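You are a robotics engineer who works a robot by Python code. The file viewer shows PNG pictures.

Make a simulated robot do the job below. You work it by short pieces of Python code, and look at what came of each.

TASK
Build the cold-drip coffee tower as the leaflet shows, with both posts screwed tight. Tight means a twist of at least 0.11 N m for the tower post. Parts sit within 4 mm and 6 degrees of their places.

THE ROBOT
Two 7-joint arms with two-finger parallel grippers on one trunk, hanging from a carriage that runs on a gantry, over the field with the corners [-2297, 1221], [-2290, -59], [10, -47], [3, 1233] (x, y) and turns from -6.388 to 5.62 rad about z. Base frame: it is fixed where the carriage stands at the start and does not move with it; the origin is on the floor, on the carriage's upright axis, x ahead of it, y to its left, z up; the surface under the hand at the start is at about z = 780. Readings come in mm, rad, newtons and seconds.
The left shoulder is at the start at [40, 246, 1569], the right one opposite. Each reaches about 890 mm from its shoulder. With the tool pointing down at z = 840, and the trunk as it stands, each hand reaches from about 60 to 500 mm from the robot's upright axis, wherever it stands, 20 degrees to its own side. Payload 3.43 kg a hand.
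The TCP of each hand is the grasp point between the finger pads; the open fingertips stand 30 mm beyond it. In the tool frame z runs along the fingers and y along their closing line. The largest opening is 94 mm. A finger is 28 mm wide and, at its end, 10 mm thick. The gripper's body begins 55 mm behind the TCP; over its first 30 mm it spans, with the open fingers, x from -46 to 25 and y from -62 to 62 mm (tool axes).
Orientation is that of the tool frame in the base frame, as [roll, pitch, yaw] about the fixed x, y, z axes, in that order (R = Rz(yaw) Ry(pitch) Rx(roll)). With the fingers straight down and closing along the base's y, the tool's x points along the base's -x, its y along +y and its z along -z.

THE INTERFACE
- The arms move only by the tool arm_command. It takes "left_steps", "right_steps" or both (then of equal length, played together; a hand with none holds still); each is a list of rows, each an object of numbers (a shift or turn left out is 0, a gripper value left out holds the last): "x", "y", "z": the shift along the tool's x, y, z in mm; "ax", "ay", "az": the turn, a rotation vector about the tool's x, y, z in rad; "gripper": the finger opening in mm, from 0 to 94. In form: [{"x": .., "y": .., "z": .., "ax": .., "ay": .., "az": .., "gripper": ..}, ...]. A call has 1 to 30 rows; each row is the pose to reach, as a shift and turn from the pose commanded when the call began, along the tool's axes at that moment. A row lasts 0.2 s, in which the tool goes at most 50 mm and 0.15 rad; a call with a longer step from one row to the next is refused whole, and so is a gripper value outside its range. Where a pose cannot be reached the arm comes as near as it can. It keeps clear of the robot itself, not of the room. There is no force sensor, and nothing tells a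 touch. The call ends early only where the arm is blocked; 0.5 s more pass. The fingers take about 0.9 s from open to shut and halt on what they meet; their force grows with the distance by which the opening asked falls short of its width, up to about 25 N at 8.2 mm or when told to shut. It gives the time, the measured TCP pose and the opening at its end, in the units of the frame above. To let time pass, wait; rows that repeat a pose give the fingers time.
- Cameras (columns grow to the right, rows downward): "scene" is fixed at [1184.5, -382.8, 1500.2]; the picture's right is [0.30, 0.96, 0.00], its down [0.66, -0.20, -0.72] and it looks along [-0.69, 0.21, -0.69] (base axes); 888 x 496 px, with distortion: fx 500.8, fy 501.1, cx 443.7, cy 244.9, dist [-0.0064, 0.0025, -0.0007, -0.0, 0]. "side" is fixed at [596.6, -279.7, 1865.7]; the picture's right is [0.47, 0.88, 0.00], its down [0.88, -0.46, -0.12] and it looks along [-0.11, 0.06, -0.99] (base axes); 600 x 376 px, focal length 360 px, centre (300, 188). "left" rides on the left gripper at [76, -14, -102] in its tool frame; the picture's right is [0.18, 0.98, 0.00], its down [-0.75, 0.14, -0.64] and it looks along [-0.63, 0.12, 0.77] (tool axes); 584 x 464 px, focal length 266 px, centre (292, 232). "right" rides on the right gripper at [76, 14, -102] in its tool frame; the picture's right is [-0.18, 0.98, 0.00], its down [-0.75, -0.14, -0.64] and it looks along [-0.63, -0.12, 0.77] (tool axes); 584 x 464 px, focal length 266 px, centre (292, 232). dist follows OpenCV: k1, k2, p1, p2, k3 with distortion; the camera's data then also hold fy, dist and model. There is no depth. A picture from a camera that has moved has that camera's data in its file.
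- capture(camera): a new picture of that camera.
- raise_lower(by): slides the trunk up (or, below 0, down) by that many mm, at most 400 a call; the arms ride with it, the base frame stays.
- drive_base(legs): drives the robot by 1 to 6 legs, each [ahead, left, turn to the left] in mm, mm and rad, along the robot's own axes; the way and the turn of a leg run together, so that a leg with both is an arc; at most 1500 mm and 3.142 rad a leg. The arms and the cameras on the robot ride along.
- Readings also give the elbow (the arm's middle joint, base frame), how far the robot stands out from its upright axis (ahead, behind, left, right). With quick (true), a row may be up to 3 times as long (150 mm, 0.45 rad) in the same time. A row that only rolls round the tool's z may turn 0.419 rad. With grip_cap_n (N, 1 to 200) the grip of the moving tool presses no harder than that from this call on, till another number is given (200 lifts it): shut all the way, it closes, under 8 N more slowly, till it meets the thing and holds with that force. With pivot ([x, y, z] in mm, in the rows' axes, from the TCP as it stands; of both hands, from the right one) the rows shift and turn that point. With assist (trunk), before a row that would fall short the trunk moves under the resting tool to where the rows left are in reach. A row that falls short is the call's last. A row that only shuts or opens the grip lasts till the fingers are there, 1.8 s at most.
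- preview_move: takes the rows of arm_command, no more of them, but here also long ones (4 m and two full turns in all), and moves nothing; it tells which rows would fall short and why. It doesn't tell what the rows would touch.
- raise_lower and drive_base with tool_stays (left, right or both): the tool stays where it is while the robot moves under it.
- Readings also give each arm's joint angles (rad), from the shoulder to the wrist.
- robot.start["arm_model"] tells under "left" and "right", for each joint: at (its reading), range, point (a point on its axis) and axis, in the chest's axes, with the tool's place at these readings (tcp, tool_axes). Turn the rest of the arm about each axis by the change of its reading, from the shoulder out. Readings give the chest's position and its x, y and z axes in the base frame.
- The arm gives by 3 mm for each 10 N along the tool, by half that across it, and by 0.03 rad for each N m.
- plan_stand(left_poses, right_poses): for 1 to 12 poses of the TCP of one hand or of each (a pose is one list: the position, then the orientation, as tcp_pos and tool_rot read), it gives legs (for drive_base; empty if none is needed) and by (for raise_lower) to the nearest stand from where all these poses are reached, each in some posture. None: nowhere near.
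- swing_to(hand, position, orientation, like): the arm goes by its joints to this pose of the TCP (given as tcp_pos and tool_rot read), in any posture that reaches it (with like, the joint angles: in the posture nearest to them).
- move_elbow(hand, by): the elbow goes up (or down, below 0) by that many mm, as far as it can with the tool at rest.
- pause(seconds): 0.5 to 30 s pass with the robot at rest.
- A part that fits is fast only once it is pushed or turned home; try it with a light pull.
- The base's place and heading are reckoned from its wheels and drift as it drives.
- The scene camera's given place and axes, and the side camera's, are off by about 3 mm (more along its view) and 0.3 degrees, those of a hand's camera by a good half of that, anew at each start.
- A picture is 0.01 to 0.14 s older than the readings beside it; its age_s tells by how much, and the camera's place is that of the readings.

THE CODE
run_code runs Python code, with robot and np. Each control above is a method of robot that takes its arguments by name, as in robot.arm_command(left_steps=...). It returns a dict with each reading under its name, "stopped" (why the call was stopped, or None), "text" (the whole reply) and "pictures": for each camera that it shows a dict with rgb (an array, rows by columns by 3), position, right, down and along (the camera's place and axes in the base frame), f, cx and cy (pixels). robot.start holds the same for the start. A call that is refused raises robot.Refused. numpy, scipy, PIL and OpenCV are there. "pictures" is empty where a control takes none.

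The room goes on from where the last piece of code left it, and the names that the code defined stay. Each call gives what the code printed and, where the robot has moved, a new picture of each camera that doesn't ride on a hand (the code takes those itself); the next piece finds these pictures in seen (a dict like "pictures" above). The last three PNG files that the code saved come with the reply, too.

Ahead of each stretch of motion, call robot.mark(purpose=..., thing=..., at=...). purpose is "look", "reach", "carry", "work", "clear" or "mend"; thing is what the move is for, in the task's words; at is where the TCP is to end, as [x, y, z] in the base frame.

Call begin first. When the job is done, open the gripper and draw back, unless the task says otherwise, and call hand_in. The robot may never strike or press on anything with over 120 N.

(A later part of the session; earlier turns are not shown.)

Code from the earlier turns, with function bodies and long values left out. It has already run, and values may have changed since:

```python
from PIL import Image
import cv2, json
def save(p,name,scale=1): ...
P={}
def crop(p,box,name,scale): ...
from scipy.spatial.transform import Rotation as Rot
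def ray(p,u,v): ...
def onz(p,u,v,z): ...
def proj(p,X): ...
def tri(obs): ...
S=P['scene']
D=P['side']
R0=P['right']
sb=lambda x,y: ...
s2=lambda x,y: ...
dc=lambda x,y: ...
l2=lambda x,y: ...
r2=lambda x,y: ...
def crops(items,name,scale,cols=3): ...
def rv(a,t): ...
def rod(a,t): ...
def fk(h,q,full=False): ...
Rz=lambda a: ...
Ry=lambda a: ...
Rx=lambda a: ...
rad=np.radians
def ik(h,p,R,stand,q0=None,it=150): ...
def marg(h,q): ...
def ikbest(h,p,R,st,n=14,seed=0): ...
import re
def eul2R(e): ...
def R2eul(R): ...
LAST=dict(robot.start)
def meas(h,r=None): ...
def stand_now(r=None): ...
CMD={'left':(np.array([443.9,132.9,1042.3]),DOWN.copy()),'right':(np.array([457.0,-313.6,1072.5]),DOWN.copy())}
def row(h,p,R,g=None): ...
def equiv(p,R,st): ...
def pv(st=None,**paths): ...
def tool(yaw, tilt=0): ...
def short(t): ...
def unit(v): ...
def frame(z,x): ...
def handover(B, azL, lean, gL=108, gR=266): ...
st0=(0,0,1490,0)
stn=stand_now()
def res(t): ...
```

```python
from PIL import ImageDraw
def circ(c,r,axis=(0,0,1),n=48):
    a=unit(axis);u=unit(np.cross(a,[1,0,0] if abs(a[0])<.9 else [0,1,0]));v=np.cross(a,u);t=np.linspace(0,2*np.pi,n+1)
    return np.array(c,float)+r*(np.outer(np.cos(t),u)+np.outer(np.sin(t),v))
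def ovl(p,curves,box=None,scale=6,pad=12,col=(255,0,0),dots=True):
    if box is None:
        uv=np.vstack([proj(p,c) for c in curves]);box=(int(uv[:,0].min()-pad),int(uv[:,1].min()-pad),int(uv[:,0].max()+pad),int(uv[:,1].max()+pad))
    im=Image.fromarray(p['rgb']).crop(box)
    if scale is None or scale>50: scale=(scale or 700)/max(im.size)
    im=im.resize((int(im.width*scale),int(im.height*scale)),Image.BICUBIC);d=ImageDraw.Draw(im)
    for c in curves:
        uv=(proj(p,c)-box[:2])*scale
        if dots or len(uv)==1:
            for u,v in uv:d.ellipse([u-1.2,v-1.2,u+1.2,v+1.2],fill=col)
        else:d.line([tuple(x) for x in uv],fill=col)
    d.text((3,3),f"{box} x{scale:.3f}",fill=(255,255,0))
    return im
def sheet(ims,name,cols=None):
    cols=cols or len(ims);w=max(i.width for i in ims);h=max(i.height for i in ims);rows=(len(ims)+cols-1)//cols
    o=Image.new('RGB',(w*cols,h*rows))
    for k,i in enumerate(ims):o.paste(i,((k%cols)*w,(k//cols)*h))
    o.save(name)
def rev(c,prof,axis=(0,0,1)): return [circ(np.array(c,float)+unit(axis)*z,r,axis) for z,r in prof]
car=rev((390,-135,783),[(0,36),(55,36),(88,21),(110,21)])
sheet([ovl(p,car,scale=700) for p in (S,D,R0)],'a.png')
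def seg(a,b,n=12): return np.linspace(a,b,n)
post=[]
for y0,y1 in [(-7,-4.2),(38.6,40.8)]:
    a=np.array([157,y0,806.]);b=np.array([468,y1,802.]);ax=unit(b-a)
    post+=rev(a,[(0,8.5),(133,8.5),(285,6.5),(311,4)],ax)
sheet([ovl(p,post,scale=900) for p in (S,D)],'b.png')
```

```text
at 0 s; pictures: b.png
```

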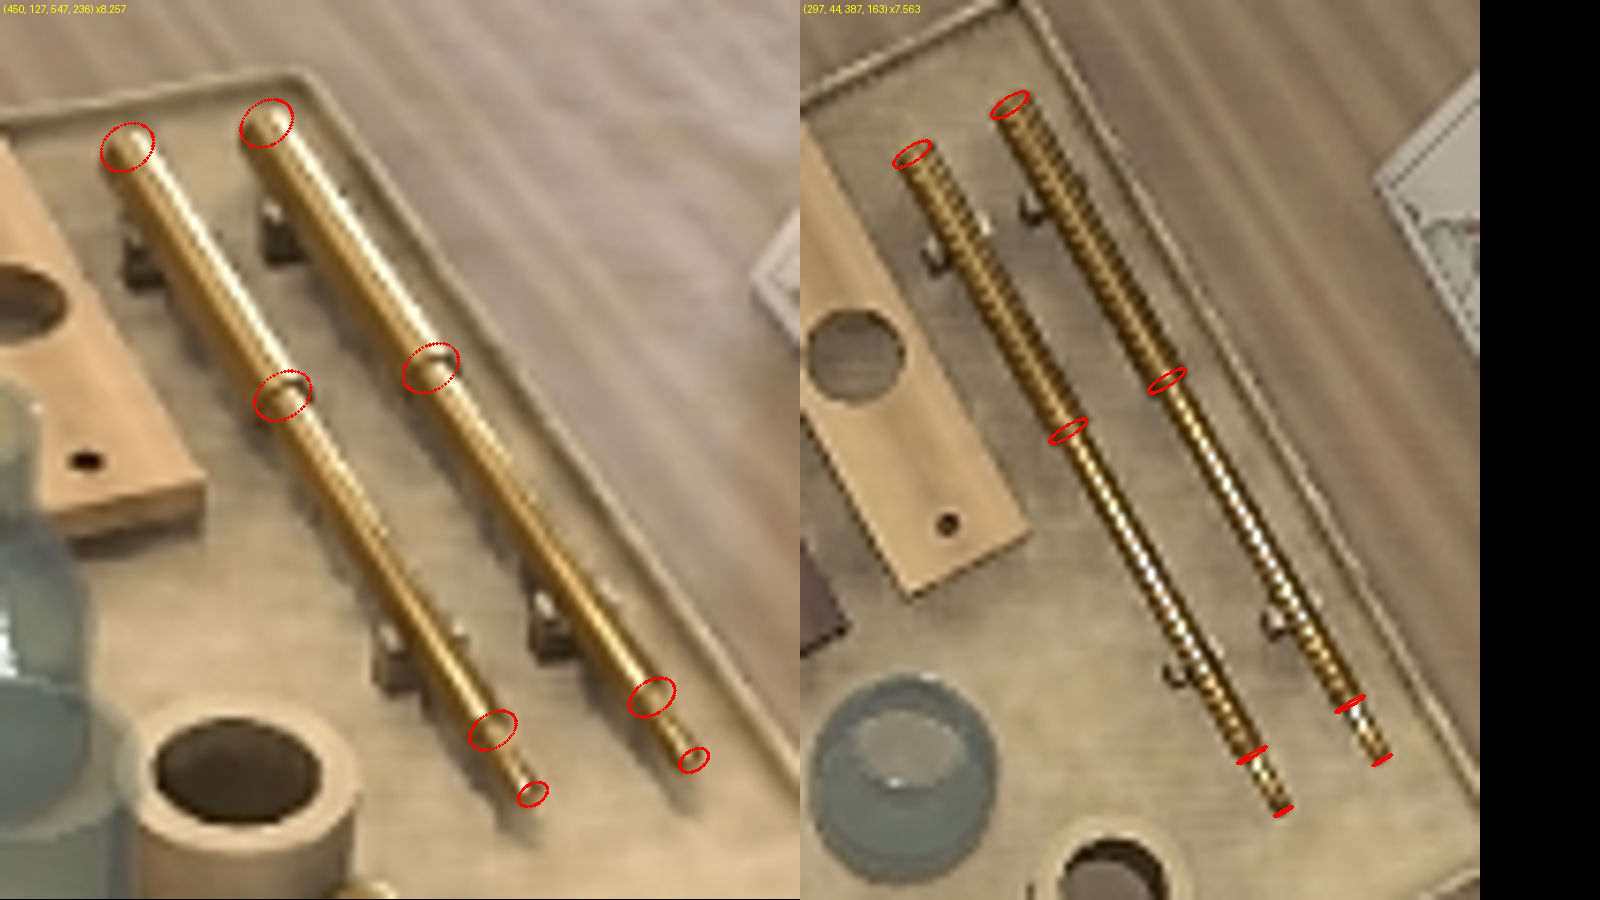

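View /workdir/runs/start0/a.png

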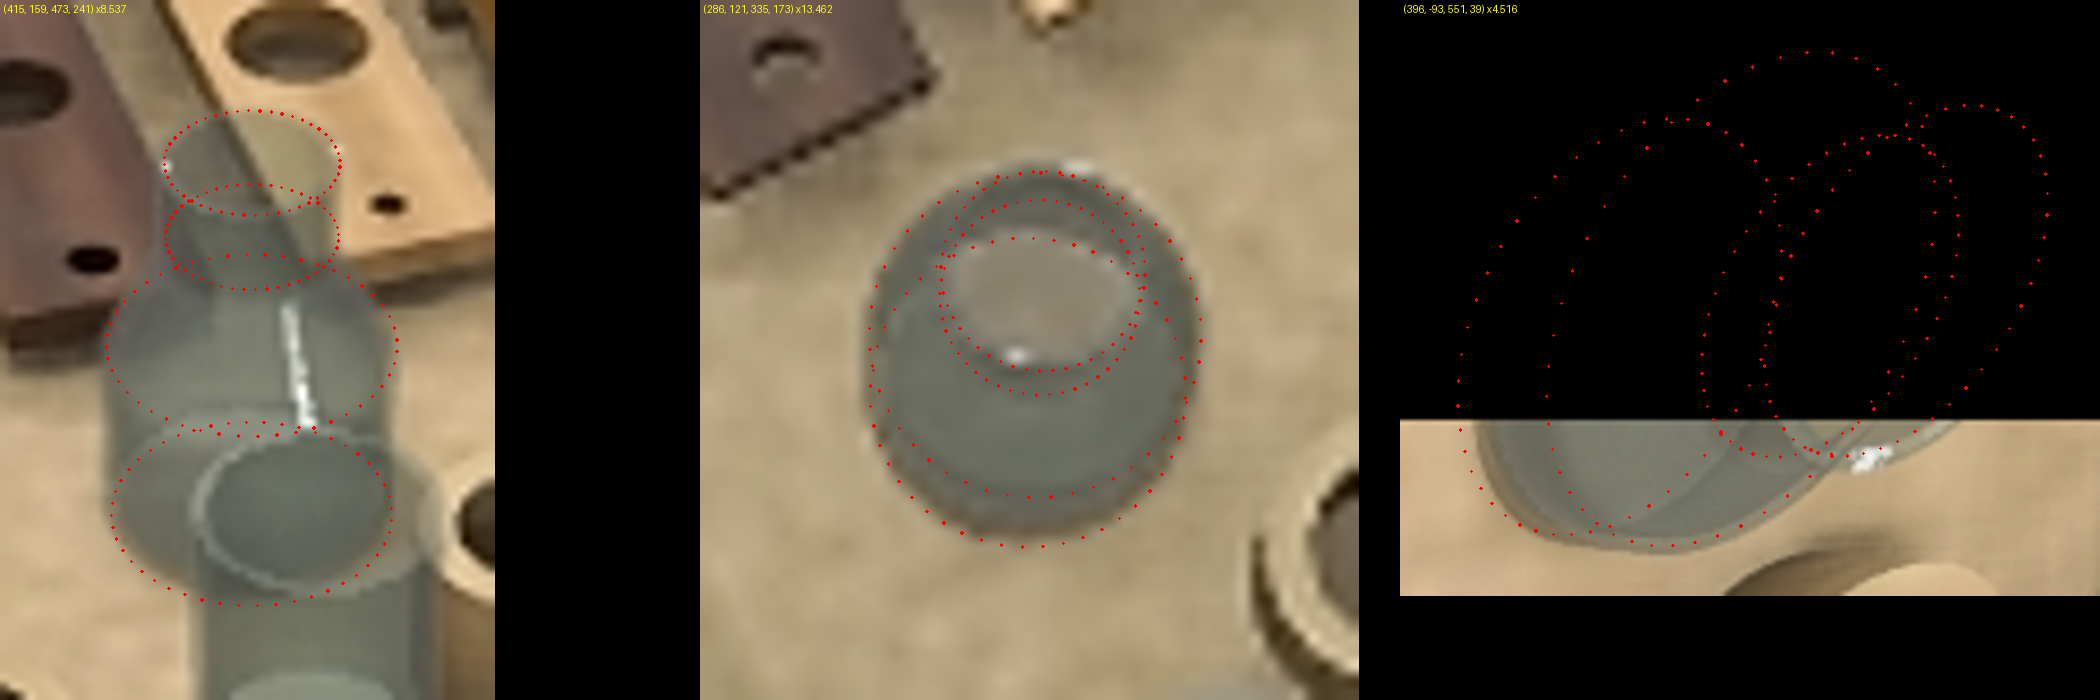

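```python
from scipy.spatial.transform import Slerp
import pickle,copy
def interp(a,b,t):
    dr=Rot.from_matrix(a[1].T@b[1]).as_rotvec()
    return (a[0]+(b[0]-a[0])*t, a[1]@Rot.from_rotvec(dr*t).as_matrix(), a[2]+(b[2]-a[2])*t)
def dist(a,b,v,w): return max(np.linalg.norm(a[0]-b[0])/v,np.linalg.norm(Rot.from_matrix(a[1].T@b[1]).as_rotvec())/w,abs(a[2]-b[2])/25)
GRIP={'left':94.,'right':94.}
def dense(h,wps,v,w,rnd):
    W=[(CMD[h][0],CMD[h][1],GRIP[h])]
    for x in wps: W.append((np.array(x[0],float),x[1],float(x[2]) if len(x)>2 and x[2] is not None else W[-1][2]))
    out=[W[0]];cur=W[0]
    for i in range(1,len(W)):
        if i<len(W)-1:
            f=lambda a,b:min(.5,rnd/max(np.linalg.norm(a[0]-b[0]),1e-6))
            A=interp(W[i],W[i-1],f(W[i],W[i-1]));B=interp(W[i],W[i+1],f(W[i],W[i+1]))
            out+=[interp(cur,A,t) for t in np.linspace(0,1,30)[1:]]
            out+=[interp(interp(A,W[i],t),interp(W[i],B,t),t) for t in np.linspace(0,1,20)[1:]];cur=B
        else: out+=[interp(cur,W[i],t) for t in np.linspace(0,1,30)[1:]]
    s=np.r_[0,np.cumsum([dist(a,b,v,w) for a,b in zip(out,out[1:])])]
    return out,s
def plan(v=42,w=.13,rnd=45,ease=1.5,**paths):
    Dn={h:dense(h,p,v,w,rnd) for h,p in paths.items()}
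    Lmax=max(s[-1] for _,s in Dn.values());n=max(1,int(np.ceil(Lmax+min(ease,Lmax))))
    k=np.arange(n)+.5;sp=np.minimum(1,np.minimum(k,n-k)/max(ease,1e-3));u=np.cumsum(sp)/sp.sum()
    R_={}
    for h,(o,s) in Dn.items():
        R_[h]=[]
        for t in u*s[-1]:
            i=min(max(np.searchsorted(s,t),1),len(s)-1);R_[h].append(interp(o[i-1],o[i],float(np.clip((t-s[i-1])/max(s[i]-s[i-1],1e-9),0,1))))
        R_[h][-1]=o[-1]
    return R_
def report(r):
    for h in('left','right'):
        p,R=meas(h,r);e=Rot.from_matrix(R@CMD[h][1].T).as_rotvec()
        print(h,'tcp',p,'err',p-CMD[h][0],'rot(mrad)',(e*1000).round(0),'grip',r[h+'_gripper_width'],'q',np.array(r[h+'_joint angles']))
    print('stopped:',r['stopped'],'stand',r['robot x, y, heading'],r['chest position'],'t',r['clock'])
def play(PL,quiet=False,**kw):
    global LAST
    n=len(next(iter(PL.values())));chunks=int(np.ceil(n/30));sz=int(np.ceil(n/chunks))
    for c in range(chunks):
        st={h+'_steps':[row(h,*x) for x in P_[c*sz:(c+1)*sz]] for h,P_ in PL.items()}
        r=robot.arm_command(**st,**kw);LAST=r
        for h,P_ in PL.items():
            x=P_[min((c+1)*sz,n)-1];CMD[h]=(x[0].copy(),x[1].copy());GRIP[h]=x[2]
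        if r['stopped'] or 'short' in r['text']:
            print('!!',r['text']);report(r);raise RuntimeError('stopped')
    if not quiet:report(r)
    return r
def check(PL):
    n=len(next(iter(PL.values())));idx=sorted(set(np.linspace(0,n-1,min(n,30)).round().astype(int)))
    t=robot.preview_move(**{h+'_steps':[row(h,*P_[i][:2]) for i in idx] for h,P_ in PL.items()})['text']
    return n,t
def go(purpose,thing,v=42,w=.13,rnd=45,ease=1.5,cap=None,quiet=False,**paths):
    PL=plan(v,w,rnd,ease,**paths);n,t=check(PL)
    if not t.startswith('every'): raise RuntimeError(t)
    h='right' if 'right' in paths else 'left'
    robot.mark(purpose=purpose,thing=thing,at=[float(x) for x in PL[h][-1][0]])
    return play(PL,quiet,**({'grip_cap_n':cap} if cap else {}))
def grip(h,g,cap=None,quiet=False):
    return play({h:[(CMD[h][0],CMD[h][1],float(g))]},quiet,**({'grip_cap_n':cap} if cap else {}))
SHOTS={}
def shot(name,cam):
    r=robot.capture(camera=cam);p=r['pictures'][cam];p['cam']=cam
    if cam in CMD:
        p['tcp']=meas(cam);p['cmd']=copy.deepcopy(CMD[cam]);p['q']=LAST[cam+'_joint angles'];p['g']=LAST[cam+'_gripper_width']
    p['stand']=stand_now();SHOTS[name]=p;return p
for c in P: shot(c+'0',c)
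CAR=np.array([390.5,-135,0.])
Rc=tool(22,40);pc=np.array([390,-135,895.])-Rc[:,2]*14
PL=plan(left=[((300,10,960),tool(0),50),((265,-6,895),tool(0),40)],right=[(pc-Rc[:,2]*75+[0,0,15],Rc,70)])
print(check(PL))
```

```text
(9, 'every row is in reach')
at 0 s; pictures: scene, side
```

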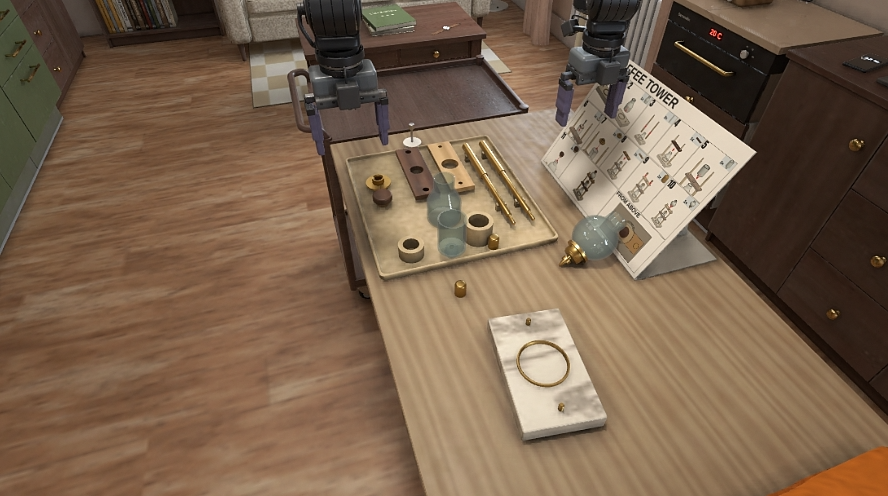

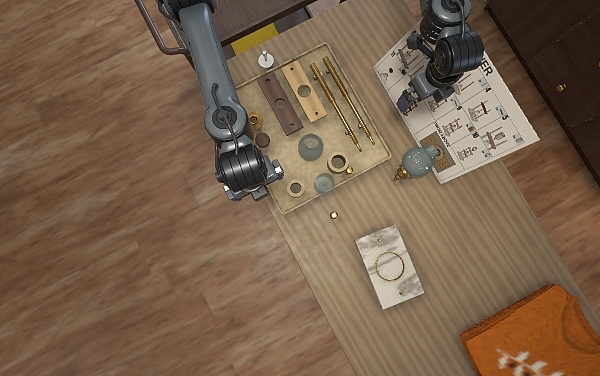

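```python
STB=(8,-40,1568,rad(49))
def c2b(p,st=STB): return Rz(st[3])@np.array([p[0],p[1],0.])+[st[0],st[1],p[2]]
Rp=tool(8,42);pp=np.array([794,-98,921.])
print(res(pv(STB,right=[((600,-130,1040),tool(15,42)),(pp+[0,0,50],Rp),(pp,Rp)])))
for Bc,azL,lean,roll in [((320,-110,830),-55,0,0),((320,-110,830),-55,0,180),((330,-90,830),-65,15,0),((330,-70,830),-70,20,0),((300,-100,830),-55,10,0)]:
    B=c2b(Bc);(pL,RL),(pR,RR),a=handover(B,azL+49,lean);RR=RR@Rz(rad(roll))
    t=pv(STB,left=[(c2b((400,60,950)),tool(49)),(pL,RL),(pL,RL),(pL,RL)],right=[((600,-110,1000),tool(8,42)),((520,-20,1120),tool(70,10)),(pR+a*80,RR),(pR,RR)])
    print(Bc,B.round(),azL,lean,roll,res(t),ik('left',pL,RL,STB)[0],ik('right',pR,RR,STB)[0])
```

```text
ok
(320, -110, 830) [301. 129. 830.] -55 0 0 ok [ 0.03 -0.06 -0.63  0.61 -0.5   0.83 -0.41] [-0.23  0.04 -0.36  2.04 -0.2  -1.81 -0.06]
(320, -110, 830) [301. 129. 830.] -55 0 180 r row 3, 4 s at the shoulder) 185.0/1.972 [ 0.03 -0.06 -0.63  0.61 -0.5   0.83 -0.41] [ 0.05  0.34 -0.89  1.99  0.95 -1.88  2.51]
(330, -90, 830) [292. 150. 830.] -65 15 0 ok [-0.02 -0.08 -0.35  0.84 -0.75  0.22 -0.55] [-0.15 -0.29  0.09  1.91 -0.16 -1.88 -0.4 ]
(330, -70, 830) [277. 163. 830.] -70 20 0 ok [-0.02 -0.1  -0.22  0.87 -0.86 -0.   -0.62] [-0.12 -0.37  0.21  1.88 -0.14 -1.88 -0.44]
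(300, -100, 830) [280. 121. 830.] -55 10 0 ok [-0.13 -0.01 -0.59  0.94 -0.4   0.48 -0.35] [-0.25 -0.2  -0.06  2.01 -0.22 -1.87 -0.38]
at 0 s; pictures: scene, side
```

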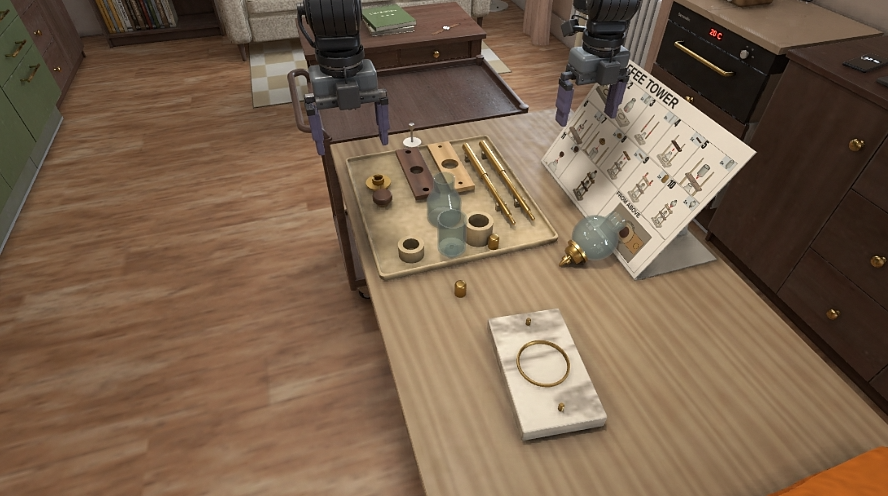

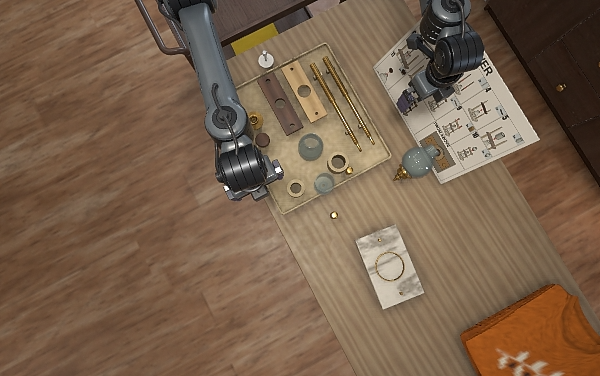

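```python
Rc=tool(22,42);uc=np.array([np.cos(rad(22)),np.sin(rad(22)),0])
pc=np.array([390.5,-135,901.])-8*uc
go('reach','carafe and first post',left=[((300,10,960),tool(0),50),((265,-6,885),tool(0),40)],right=[(pc-Rc[:,2]*70+[0,0,10],Rc,70)])
l=shot('l1','left');r=shot('r1','right')
ovl(l,post,box=(0,0,584,464),scale=2).save('a.png')
ovl(r,rev((390.5,-135,785),[(0,36),(53,36),(86,21),(110,21)]),box=(0,0,584,464),scale=2).save('b.png')
```

```text
left tcp [266.6  -9.4 885.2] err [ 1.6 -3.4  0.2] rot(mrad) [-4.  5.  5.] grip 39.9 q [-0.1  -0.03 -0.77  1.26  0.23 -1.21  0.56]
right tcp [ 339.8 -154.6  961.9] err [ 0.15  0.94 -1.12] rot(mrad) [ 3. -2.  2.] grip 70.0 q [-0.52 -0.16  0.08  1.72 -0.31 -0.52 -0.32]
stopped: None stand [-0.3, -0.2, -0.002] [0.3, -0.1, 1568.6] t 3.0
at 3 s; pictures: scene, side, a.png, b.png
```

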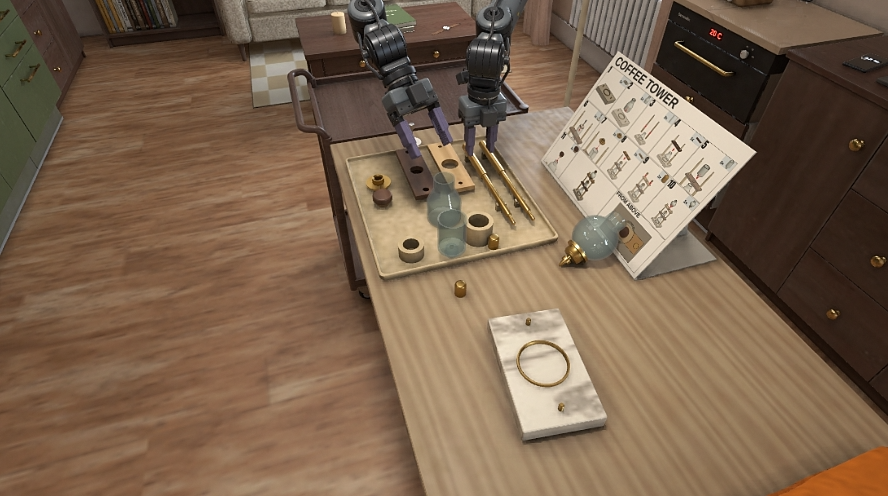

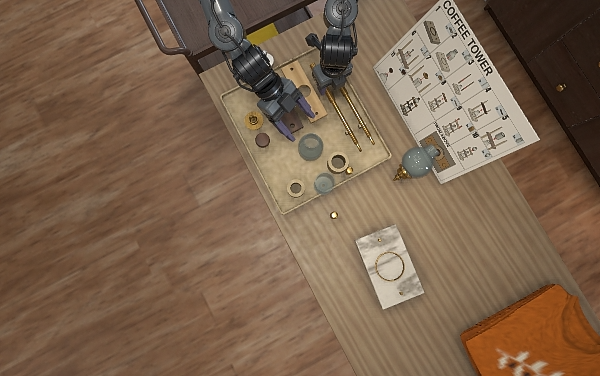

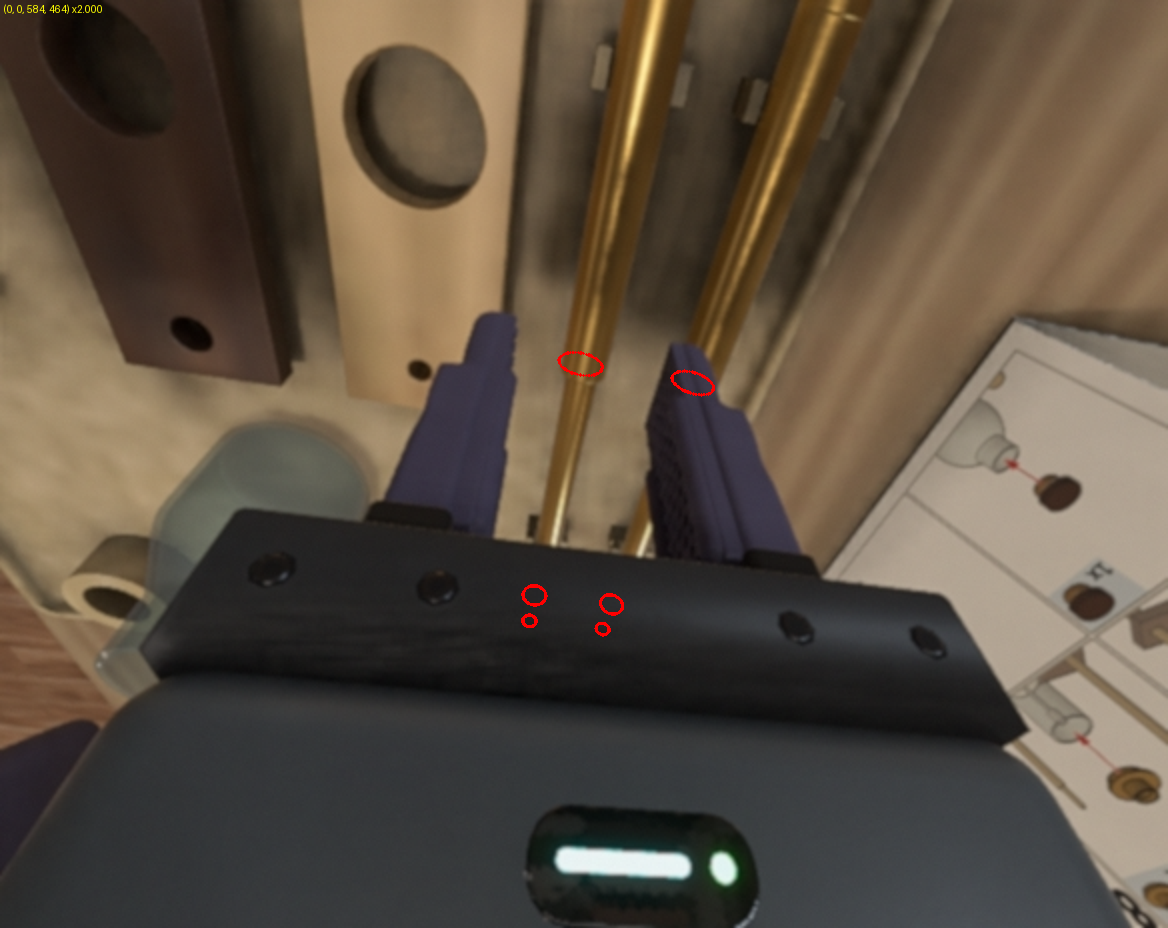

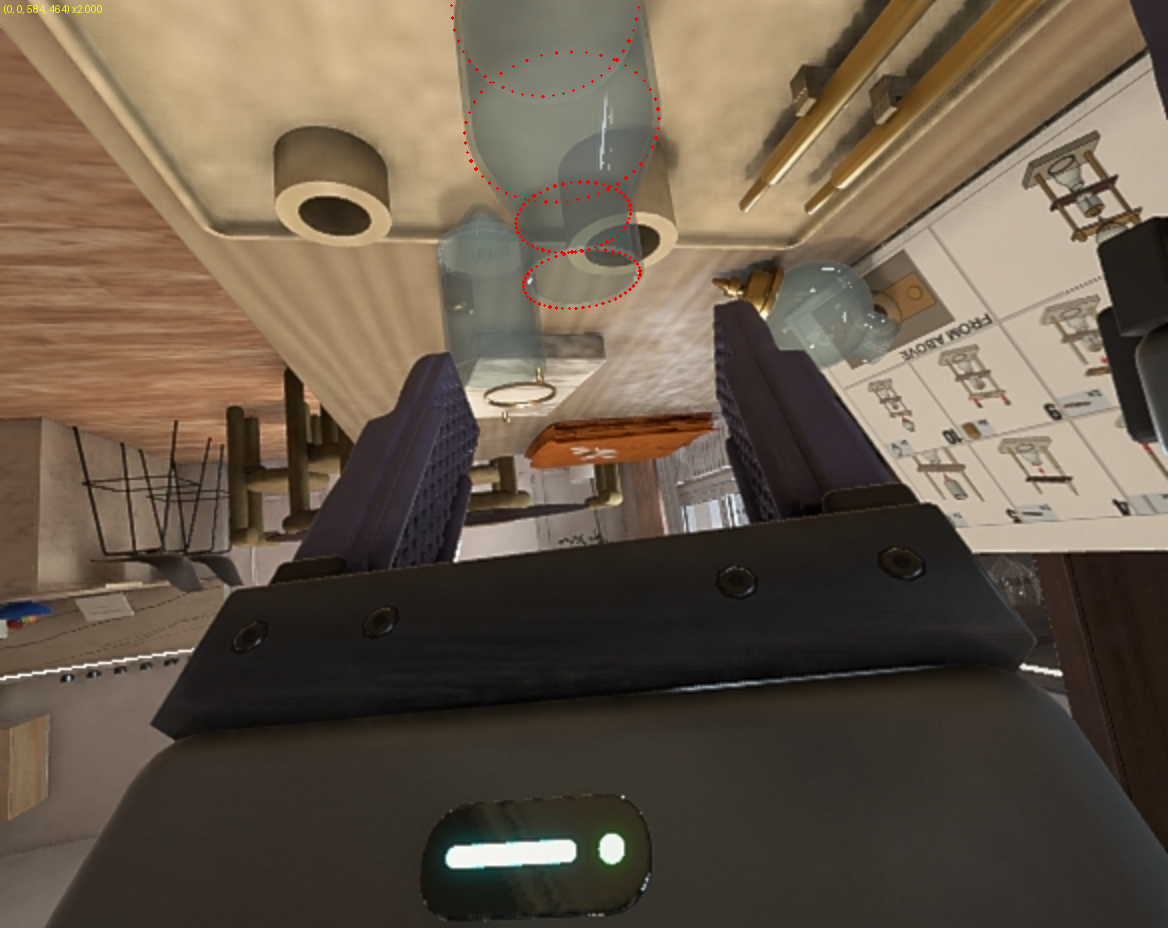

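```python
S1=shot('s1','scene');D1=shot('d1','side')
src=np.float32([[618.5,52],[757,151.5],[636,279],[541.5,161]])
M=cv2.getPerspectiveTransform(src,np.float32([[0,0],[1400,0],[1400,1000],[0,1000]]))
Image.fromarray(cv2.warpPerspective(S1['rgb'],M,(1400,1000),flags=cv2.INTER_CUBIC)).save('a.png')
def fingers(p,g=None):
    t,R=p['tcp'];g=(g or p['g'])/2;cs=[]
    for s in(-1,1):
        cs+=[seg([14,s*g,30],[14,s*g,-20]),seg([14,s*g,30],[-14,s*g,30]),seg([14,s*g,30],[14,s*(g+10),30],5),seg([-14,s*g,30],[-14,s*g,-20])]
    return [c@R.T+t for c in cs]
for n in('l1','r1'):
    p=SHOTS[n];t,R=p['tcp'];print(n,R.T@(p['position']-t),R.T@p['along'],R.T@p['right'])
sheet([ovl(SHOTS['l1'],fingers(SHOTS['l1']),box=(200,130,400,290),scale=5),ovl(SHOTS['r1'],fingers(SHOTS['r1']),box=(180,130,420,290),scale=5)],'b.png',1)
```

```text
l1 [  77.48  -13.81 -102.26] [-0.63  0.12  0.77] [ 0.18  0.98 -0.  ]
r1 [  75.62   13.36 -102.06] [-0.63 -0.12  0.77] [-0.19  0.98  0.  ]
at 3 s; pictures: a.png, b.png
```

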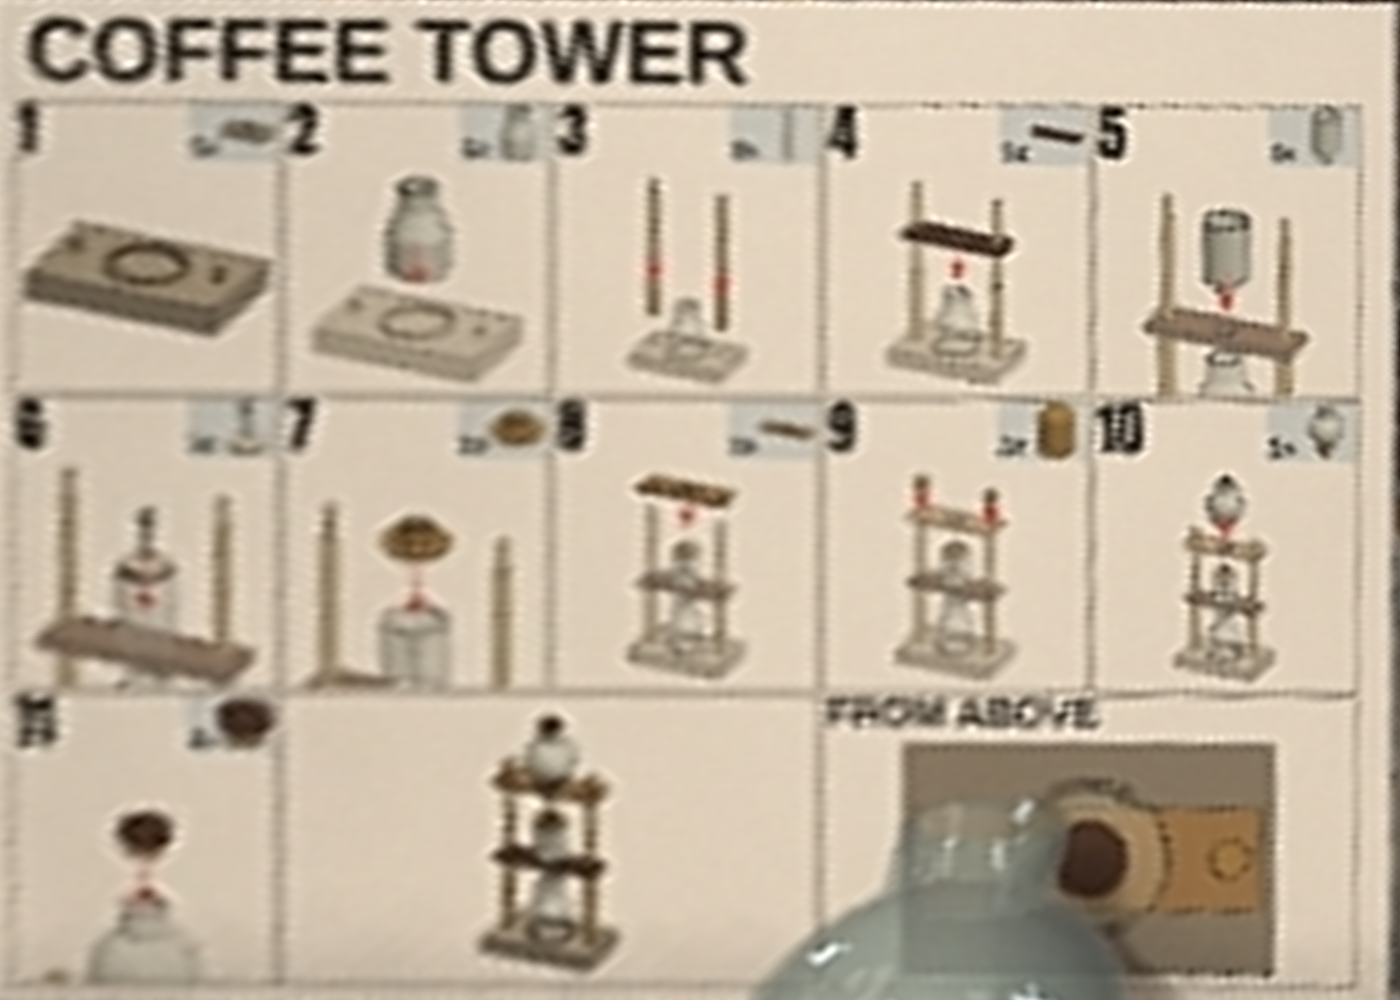

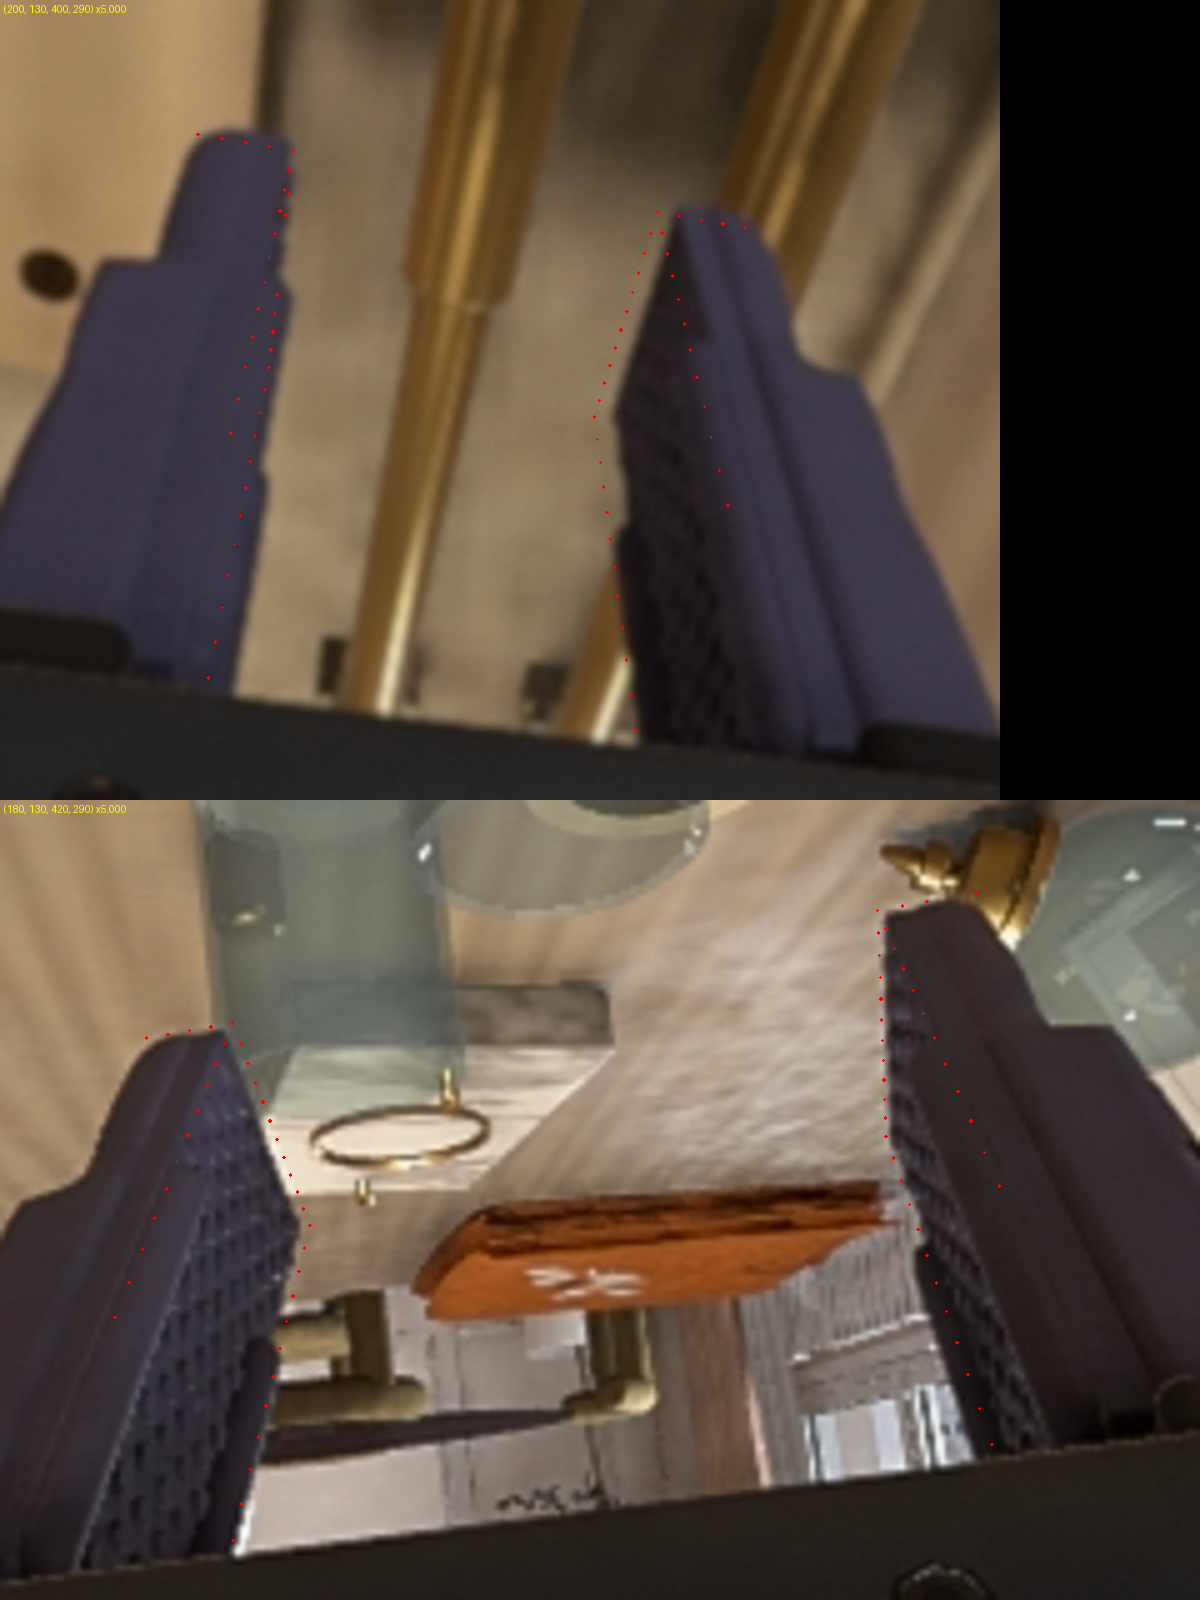

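```python
def gray(p): return cv2.cvtColor(p['rgb'],cv2.COLOR_RGB2GRAY).astype(float)
from scipy.ndimage import map_coordinates,gaussian_filter1d
def sample(img,uv): 
    if img.ndim==3: return np.stack([sample(img[...,k],uv) for k in range(3)],-1)
    return map_coordinates(img.astype(float),[uv[...,1]-.5,uv[...,0]-.5],order=1,mode='nearest')
def brass(p):
    f=p['rgb'].astype(float)+8;return (f[...,0]-f[...,2])/(f[...,0]+f[...,2])
l=SHOTS['l1'];Bm=brass(l)
for v in [5,20,70,100,130,160,180,200,230,255]:
    u=np.arange(255,360,.1);pr=sample(Bm,np.stack([u,np.full_like(u,v)],1));gdt=gaussian_filter1d(pr,8,order=1)
    uc_=302.1+(130-v)*.175;hw=17-v*.035 if v<190 else 7-(v-200)*.03
    m1=abs(u-(uc_-hw))<4;m2=abs(u-(uc_+hw))<4
    a=u[m1][gdt[m1].argmax()];b=u[m2][gdt[m2].argmin()]
    o,d1=ray(l,a,v);_,d2=ray(l,b,v)
    n1=unit(np.cross([1,0,0],d1));n2=unit(np.cross([1,0,0],d2));ang=np.arccos(n1@n2)
    print(v,round(a,1),round(b,1),onz(l,(a+b)/2,v,805),'dia at z=805',round(2*np.sin(ang/2)*(o[2]-805),2))
print(tri([(l,292.5,187.5),sb(772,322),dc(451,364)]))
print(tri([(l,190/2,333/2),sb(479,397),dc(289,461)]))
print(tri([(l,420/2,370/2),sb(652,364),dc(386,413)]))
print(onz(l,190/2,333/2,802),onz(l,420/2,370/2,802))
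r=SHOTS['r1']
print(tri([(r,742/2,208/2),sb(920,570),dc(562,563),l2(348,192),r2(1121,94)]))
print(tri([(r,808/2,209/2),sb(1018,547),dc(614,536),l2(426,206)]))
print(tri([(r,742/2,208/2),r2(1121,94)]))
```

```text
5 311.1 344.8 [183.74  -5.57 805.  ] dia at z=805 17.14
20 309.0 341.6 [189.94  -5.3  805.  ] dia at z=805 17.04
70 301.0 330.3 [213.47  -4.78 805.  ] dia at z=805 16.89
100 295.9 322.4 [230.17  -4.86 805.  ] dia at z=805 16.3
130 290.4 315.6 [249.19  -4.71 805.  ] dia at z=805 16.59
160 285.3 308.6 [271.11  -4.47 805.  ] dia at z=805 16.51
180 281.8 303.7 [287.72  -4.41 805.  ] dia at z=805 16.35
200 281.5 295.9 [306.18  -4.23 805.  ] dia at z=805 11.37
230 276.0 289.2 [338.18  -3.93 805.  ] dia at z=805 11.39
255 271.6 284.1 [369.72  -3.32 805.  ] dia at z=805 11.68
(array([291.82,  -5.32, 807.66]), [array([-1.9, -1.3]), array([ 0.4, -0.2]), array([0.3, 0. ])])
(array([ 302.49, -151.13,  805.24]), [array([-1.2, -2. ]), array([ 0.5, -0.5]), array([0.1, 0.6])])
(array([302.74, -67.96, 805.2 ]), [array([-1.4, -1.6]), array([ 0.6, -0.4]), array([0.1, 0.4])])
[ 306.13 -152.98  802.  ] [305.98 -67.71 802.  ]
(array([468.94,  -4.74, 803.73]), [array([ 1.1, -1.4]), array([ 0.6, -1.1]), array([0.5, 0.8]), array([-1.5,  0.4]), array([-1.5, -1.1])])
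(array([467.93,  40.18, 802.87]), [array([ 1. , -1.6]), array([ 0.3, -0.6]), array([0.3, 0.5]), array([-1.3, -0.1])])
(array([470.02,  -4.97, 805.33]), [array([0.6, 0.4]), array([-1.1,  0.2])])
at 3 s; pictures: none, as the robot has not moved
```

```python
go('reach','carafe and first post',v=25,left=[((265,-4.5,820),tool(0.3),36)],right=[(pc+[0,0,1],Rc,62)])
l=shot('l2','left');r=shot('r2','right')
sheet([ovl(l,fingers(l),box=(100,0,484,300),scale=2.4),ovl(r,rev((390.5,-135,785),[(86,21),(110,21)]),box=(100,0,484,300),scale=2.4)],'a.png')
```

```text
left tcp [265.2  -5.  819.8] err [ 0.2 -0.5 -0.2] rot(mrad) [-4. -0. -1.] grip 37.2 q [-0.02 -0.11 -0.72  0.93  0.17 -0.98  0.58]
right tcp [ 383.4 -138.8  901.8] err [ 0.32 -0.8  -0.2 ] rot(mrad) [ 3. -3.  1.] grip 65.2 q [-0.32 -0.15  0.07  1.39 -0.25 -0.4  -0.36]
stopped: None stand [-0.3, -0.2, -0.002] [0.3, -0.1, 1568.6] t 4.8
at 5 s; pictures: scene, side, a.png
```

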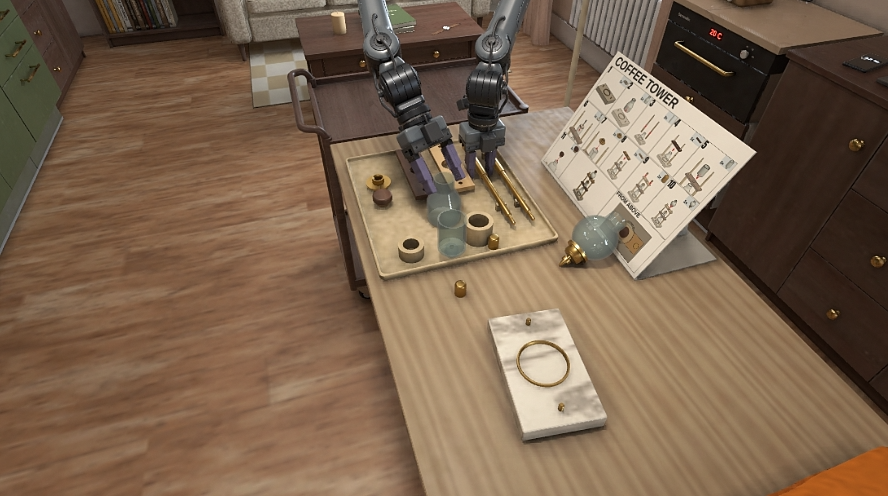

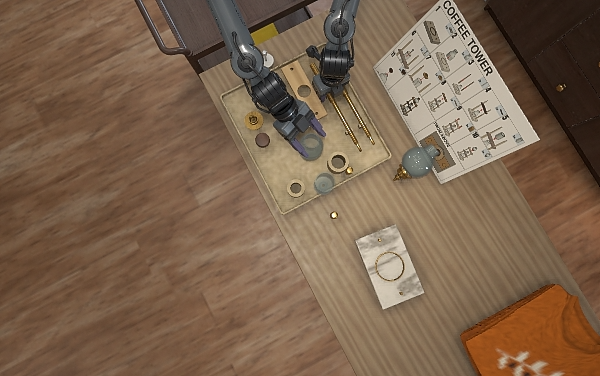

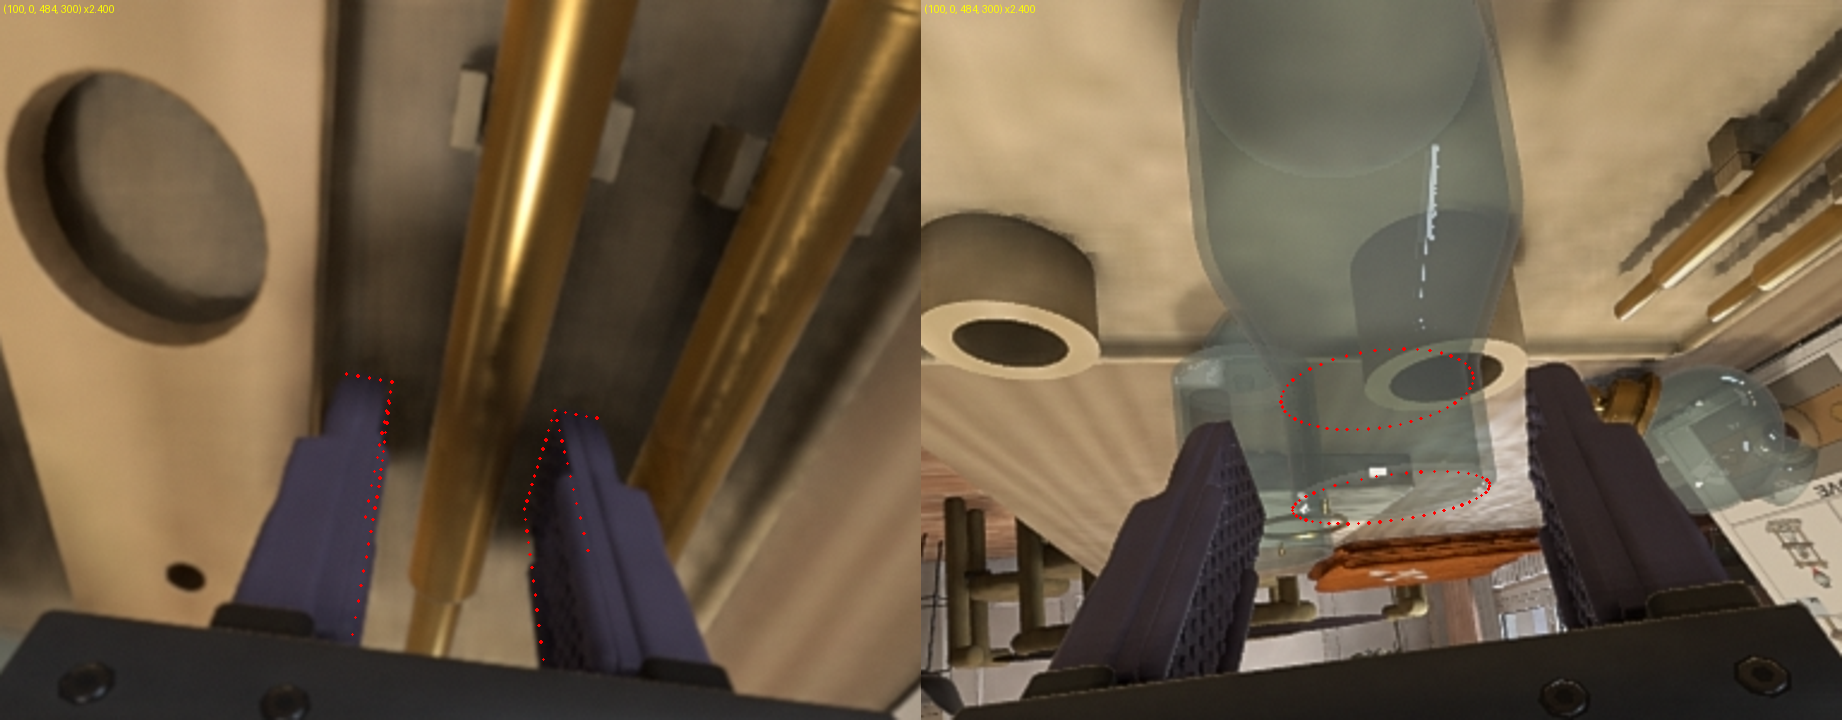

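```python
def interp(a,b,t):
    dr=Rot.from_matrix(a[1].T@b[1]).as_rotvec()
    return (a[0]+(b[0]-a[0])*t, a[1]@Rot.from_rotvec(dr*t).as_matrix(), a[2]+(b[2]-a[2])*t)
def dist(a,b,v,w): return max(np.linalg.norm(a[0]-b[0])/v,np.linalg.norm(Rot.from_matrix(a[1].T@b[1]).as_rotvec())/w)
_plan0=plan
def plan(v=42,w=.13,rnd=45,ease=1.5,**paths):
    PL=_plan0(v,w,rnd,ease,**paths)
    for h,rows in PL.items():   # the opening is ordered in whole steps, early in each leg
        gs=[GRIP[h]]+[float(x[2]) for x in paths[h] if len(x)>2 and x[2] is not None]
        gs=[g for i,g in enumerate(gs) if i==0 or g!=gs[i-1]];k=0;out=[]
        for p,R,g in rows:
            while k<len(gs)-1 and abs(g-gs[k])>1e-6 and (g-gs[k])*(gs[k+1]-gs[k])>0 and (k==0 or reached): k+=1;reached=False
            if k>0 and abs(g-gs[k])<0.12*abs(gs[k]-gs[k-1])+1e-6: reached=True
            out.append((p,R,gs[k]))
        out[-1]=(out[-1][0],out[-1][1],gs[-1]);PL[h]=out
    return PL
robot.mark(purpose='reach',thing='carafe and first post',at=[float(x) for x in CMD['right'][0]])
play({h:[(CMD[h][0],CMD[h][1],0.)] for h in CMD})
l=shot('l3','left');r=shot('r3','right')
sheet([ovl(l,fingers(l),box=(100,0,484,300),scale=2),ovl(r,rev((390.5,-135,785),[(86,21),(110,21)]),box=(100,0,484,300),scale=2)],'a.png')
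```

```text
left tcp [265.1  -5.  819.7] err [ 0.1 -0.5 -0.3] rot(mrad) [-4. -0. -1.] grip 17.3 q [-0.02 -0.11 -0.72  0.93  0.17 -0.98  0.58]
right tcp [ 383.6 -138.4  901.9] err [ 0.52 -0.4  -0.1 ] rot(mrad) [-2. -4.  3.] grip 43.3 q [-0.32 -0.15  0.06  1.39 -0.24 -0.4  -0.36]
stopped: None stand [-0.3, -0.2, -0.002] [0.3, -0.1, 1568.6] t 6.0
at 6 s; pictures: scene, side, a.png
```

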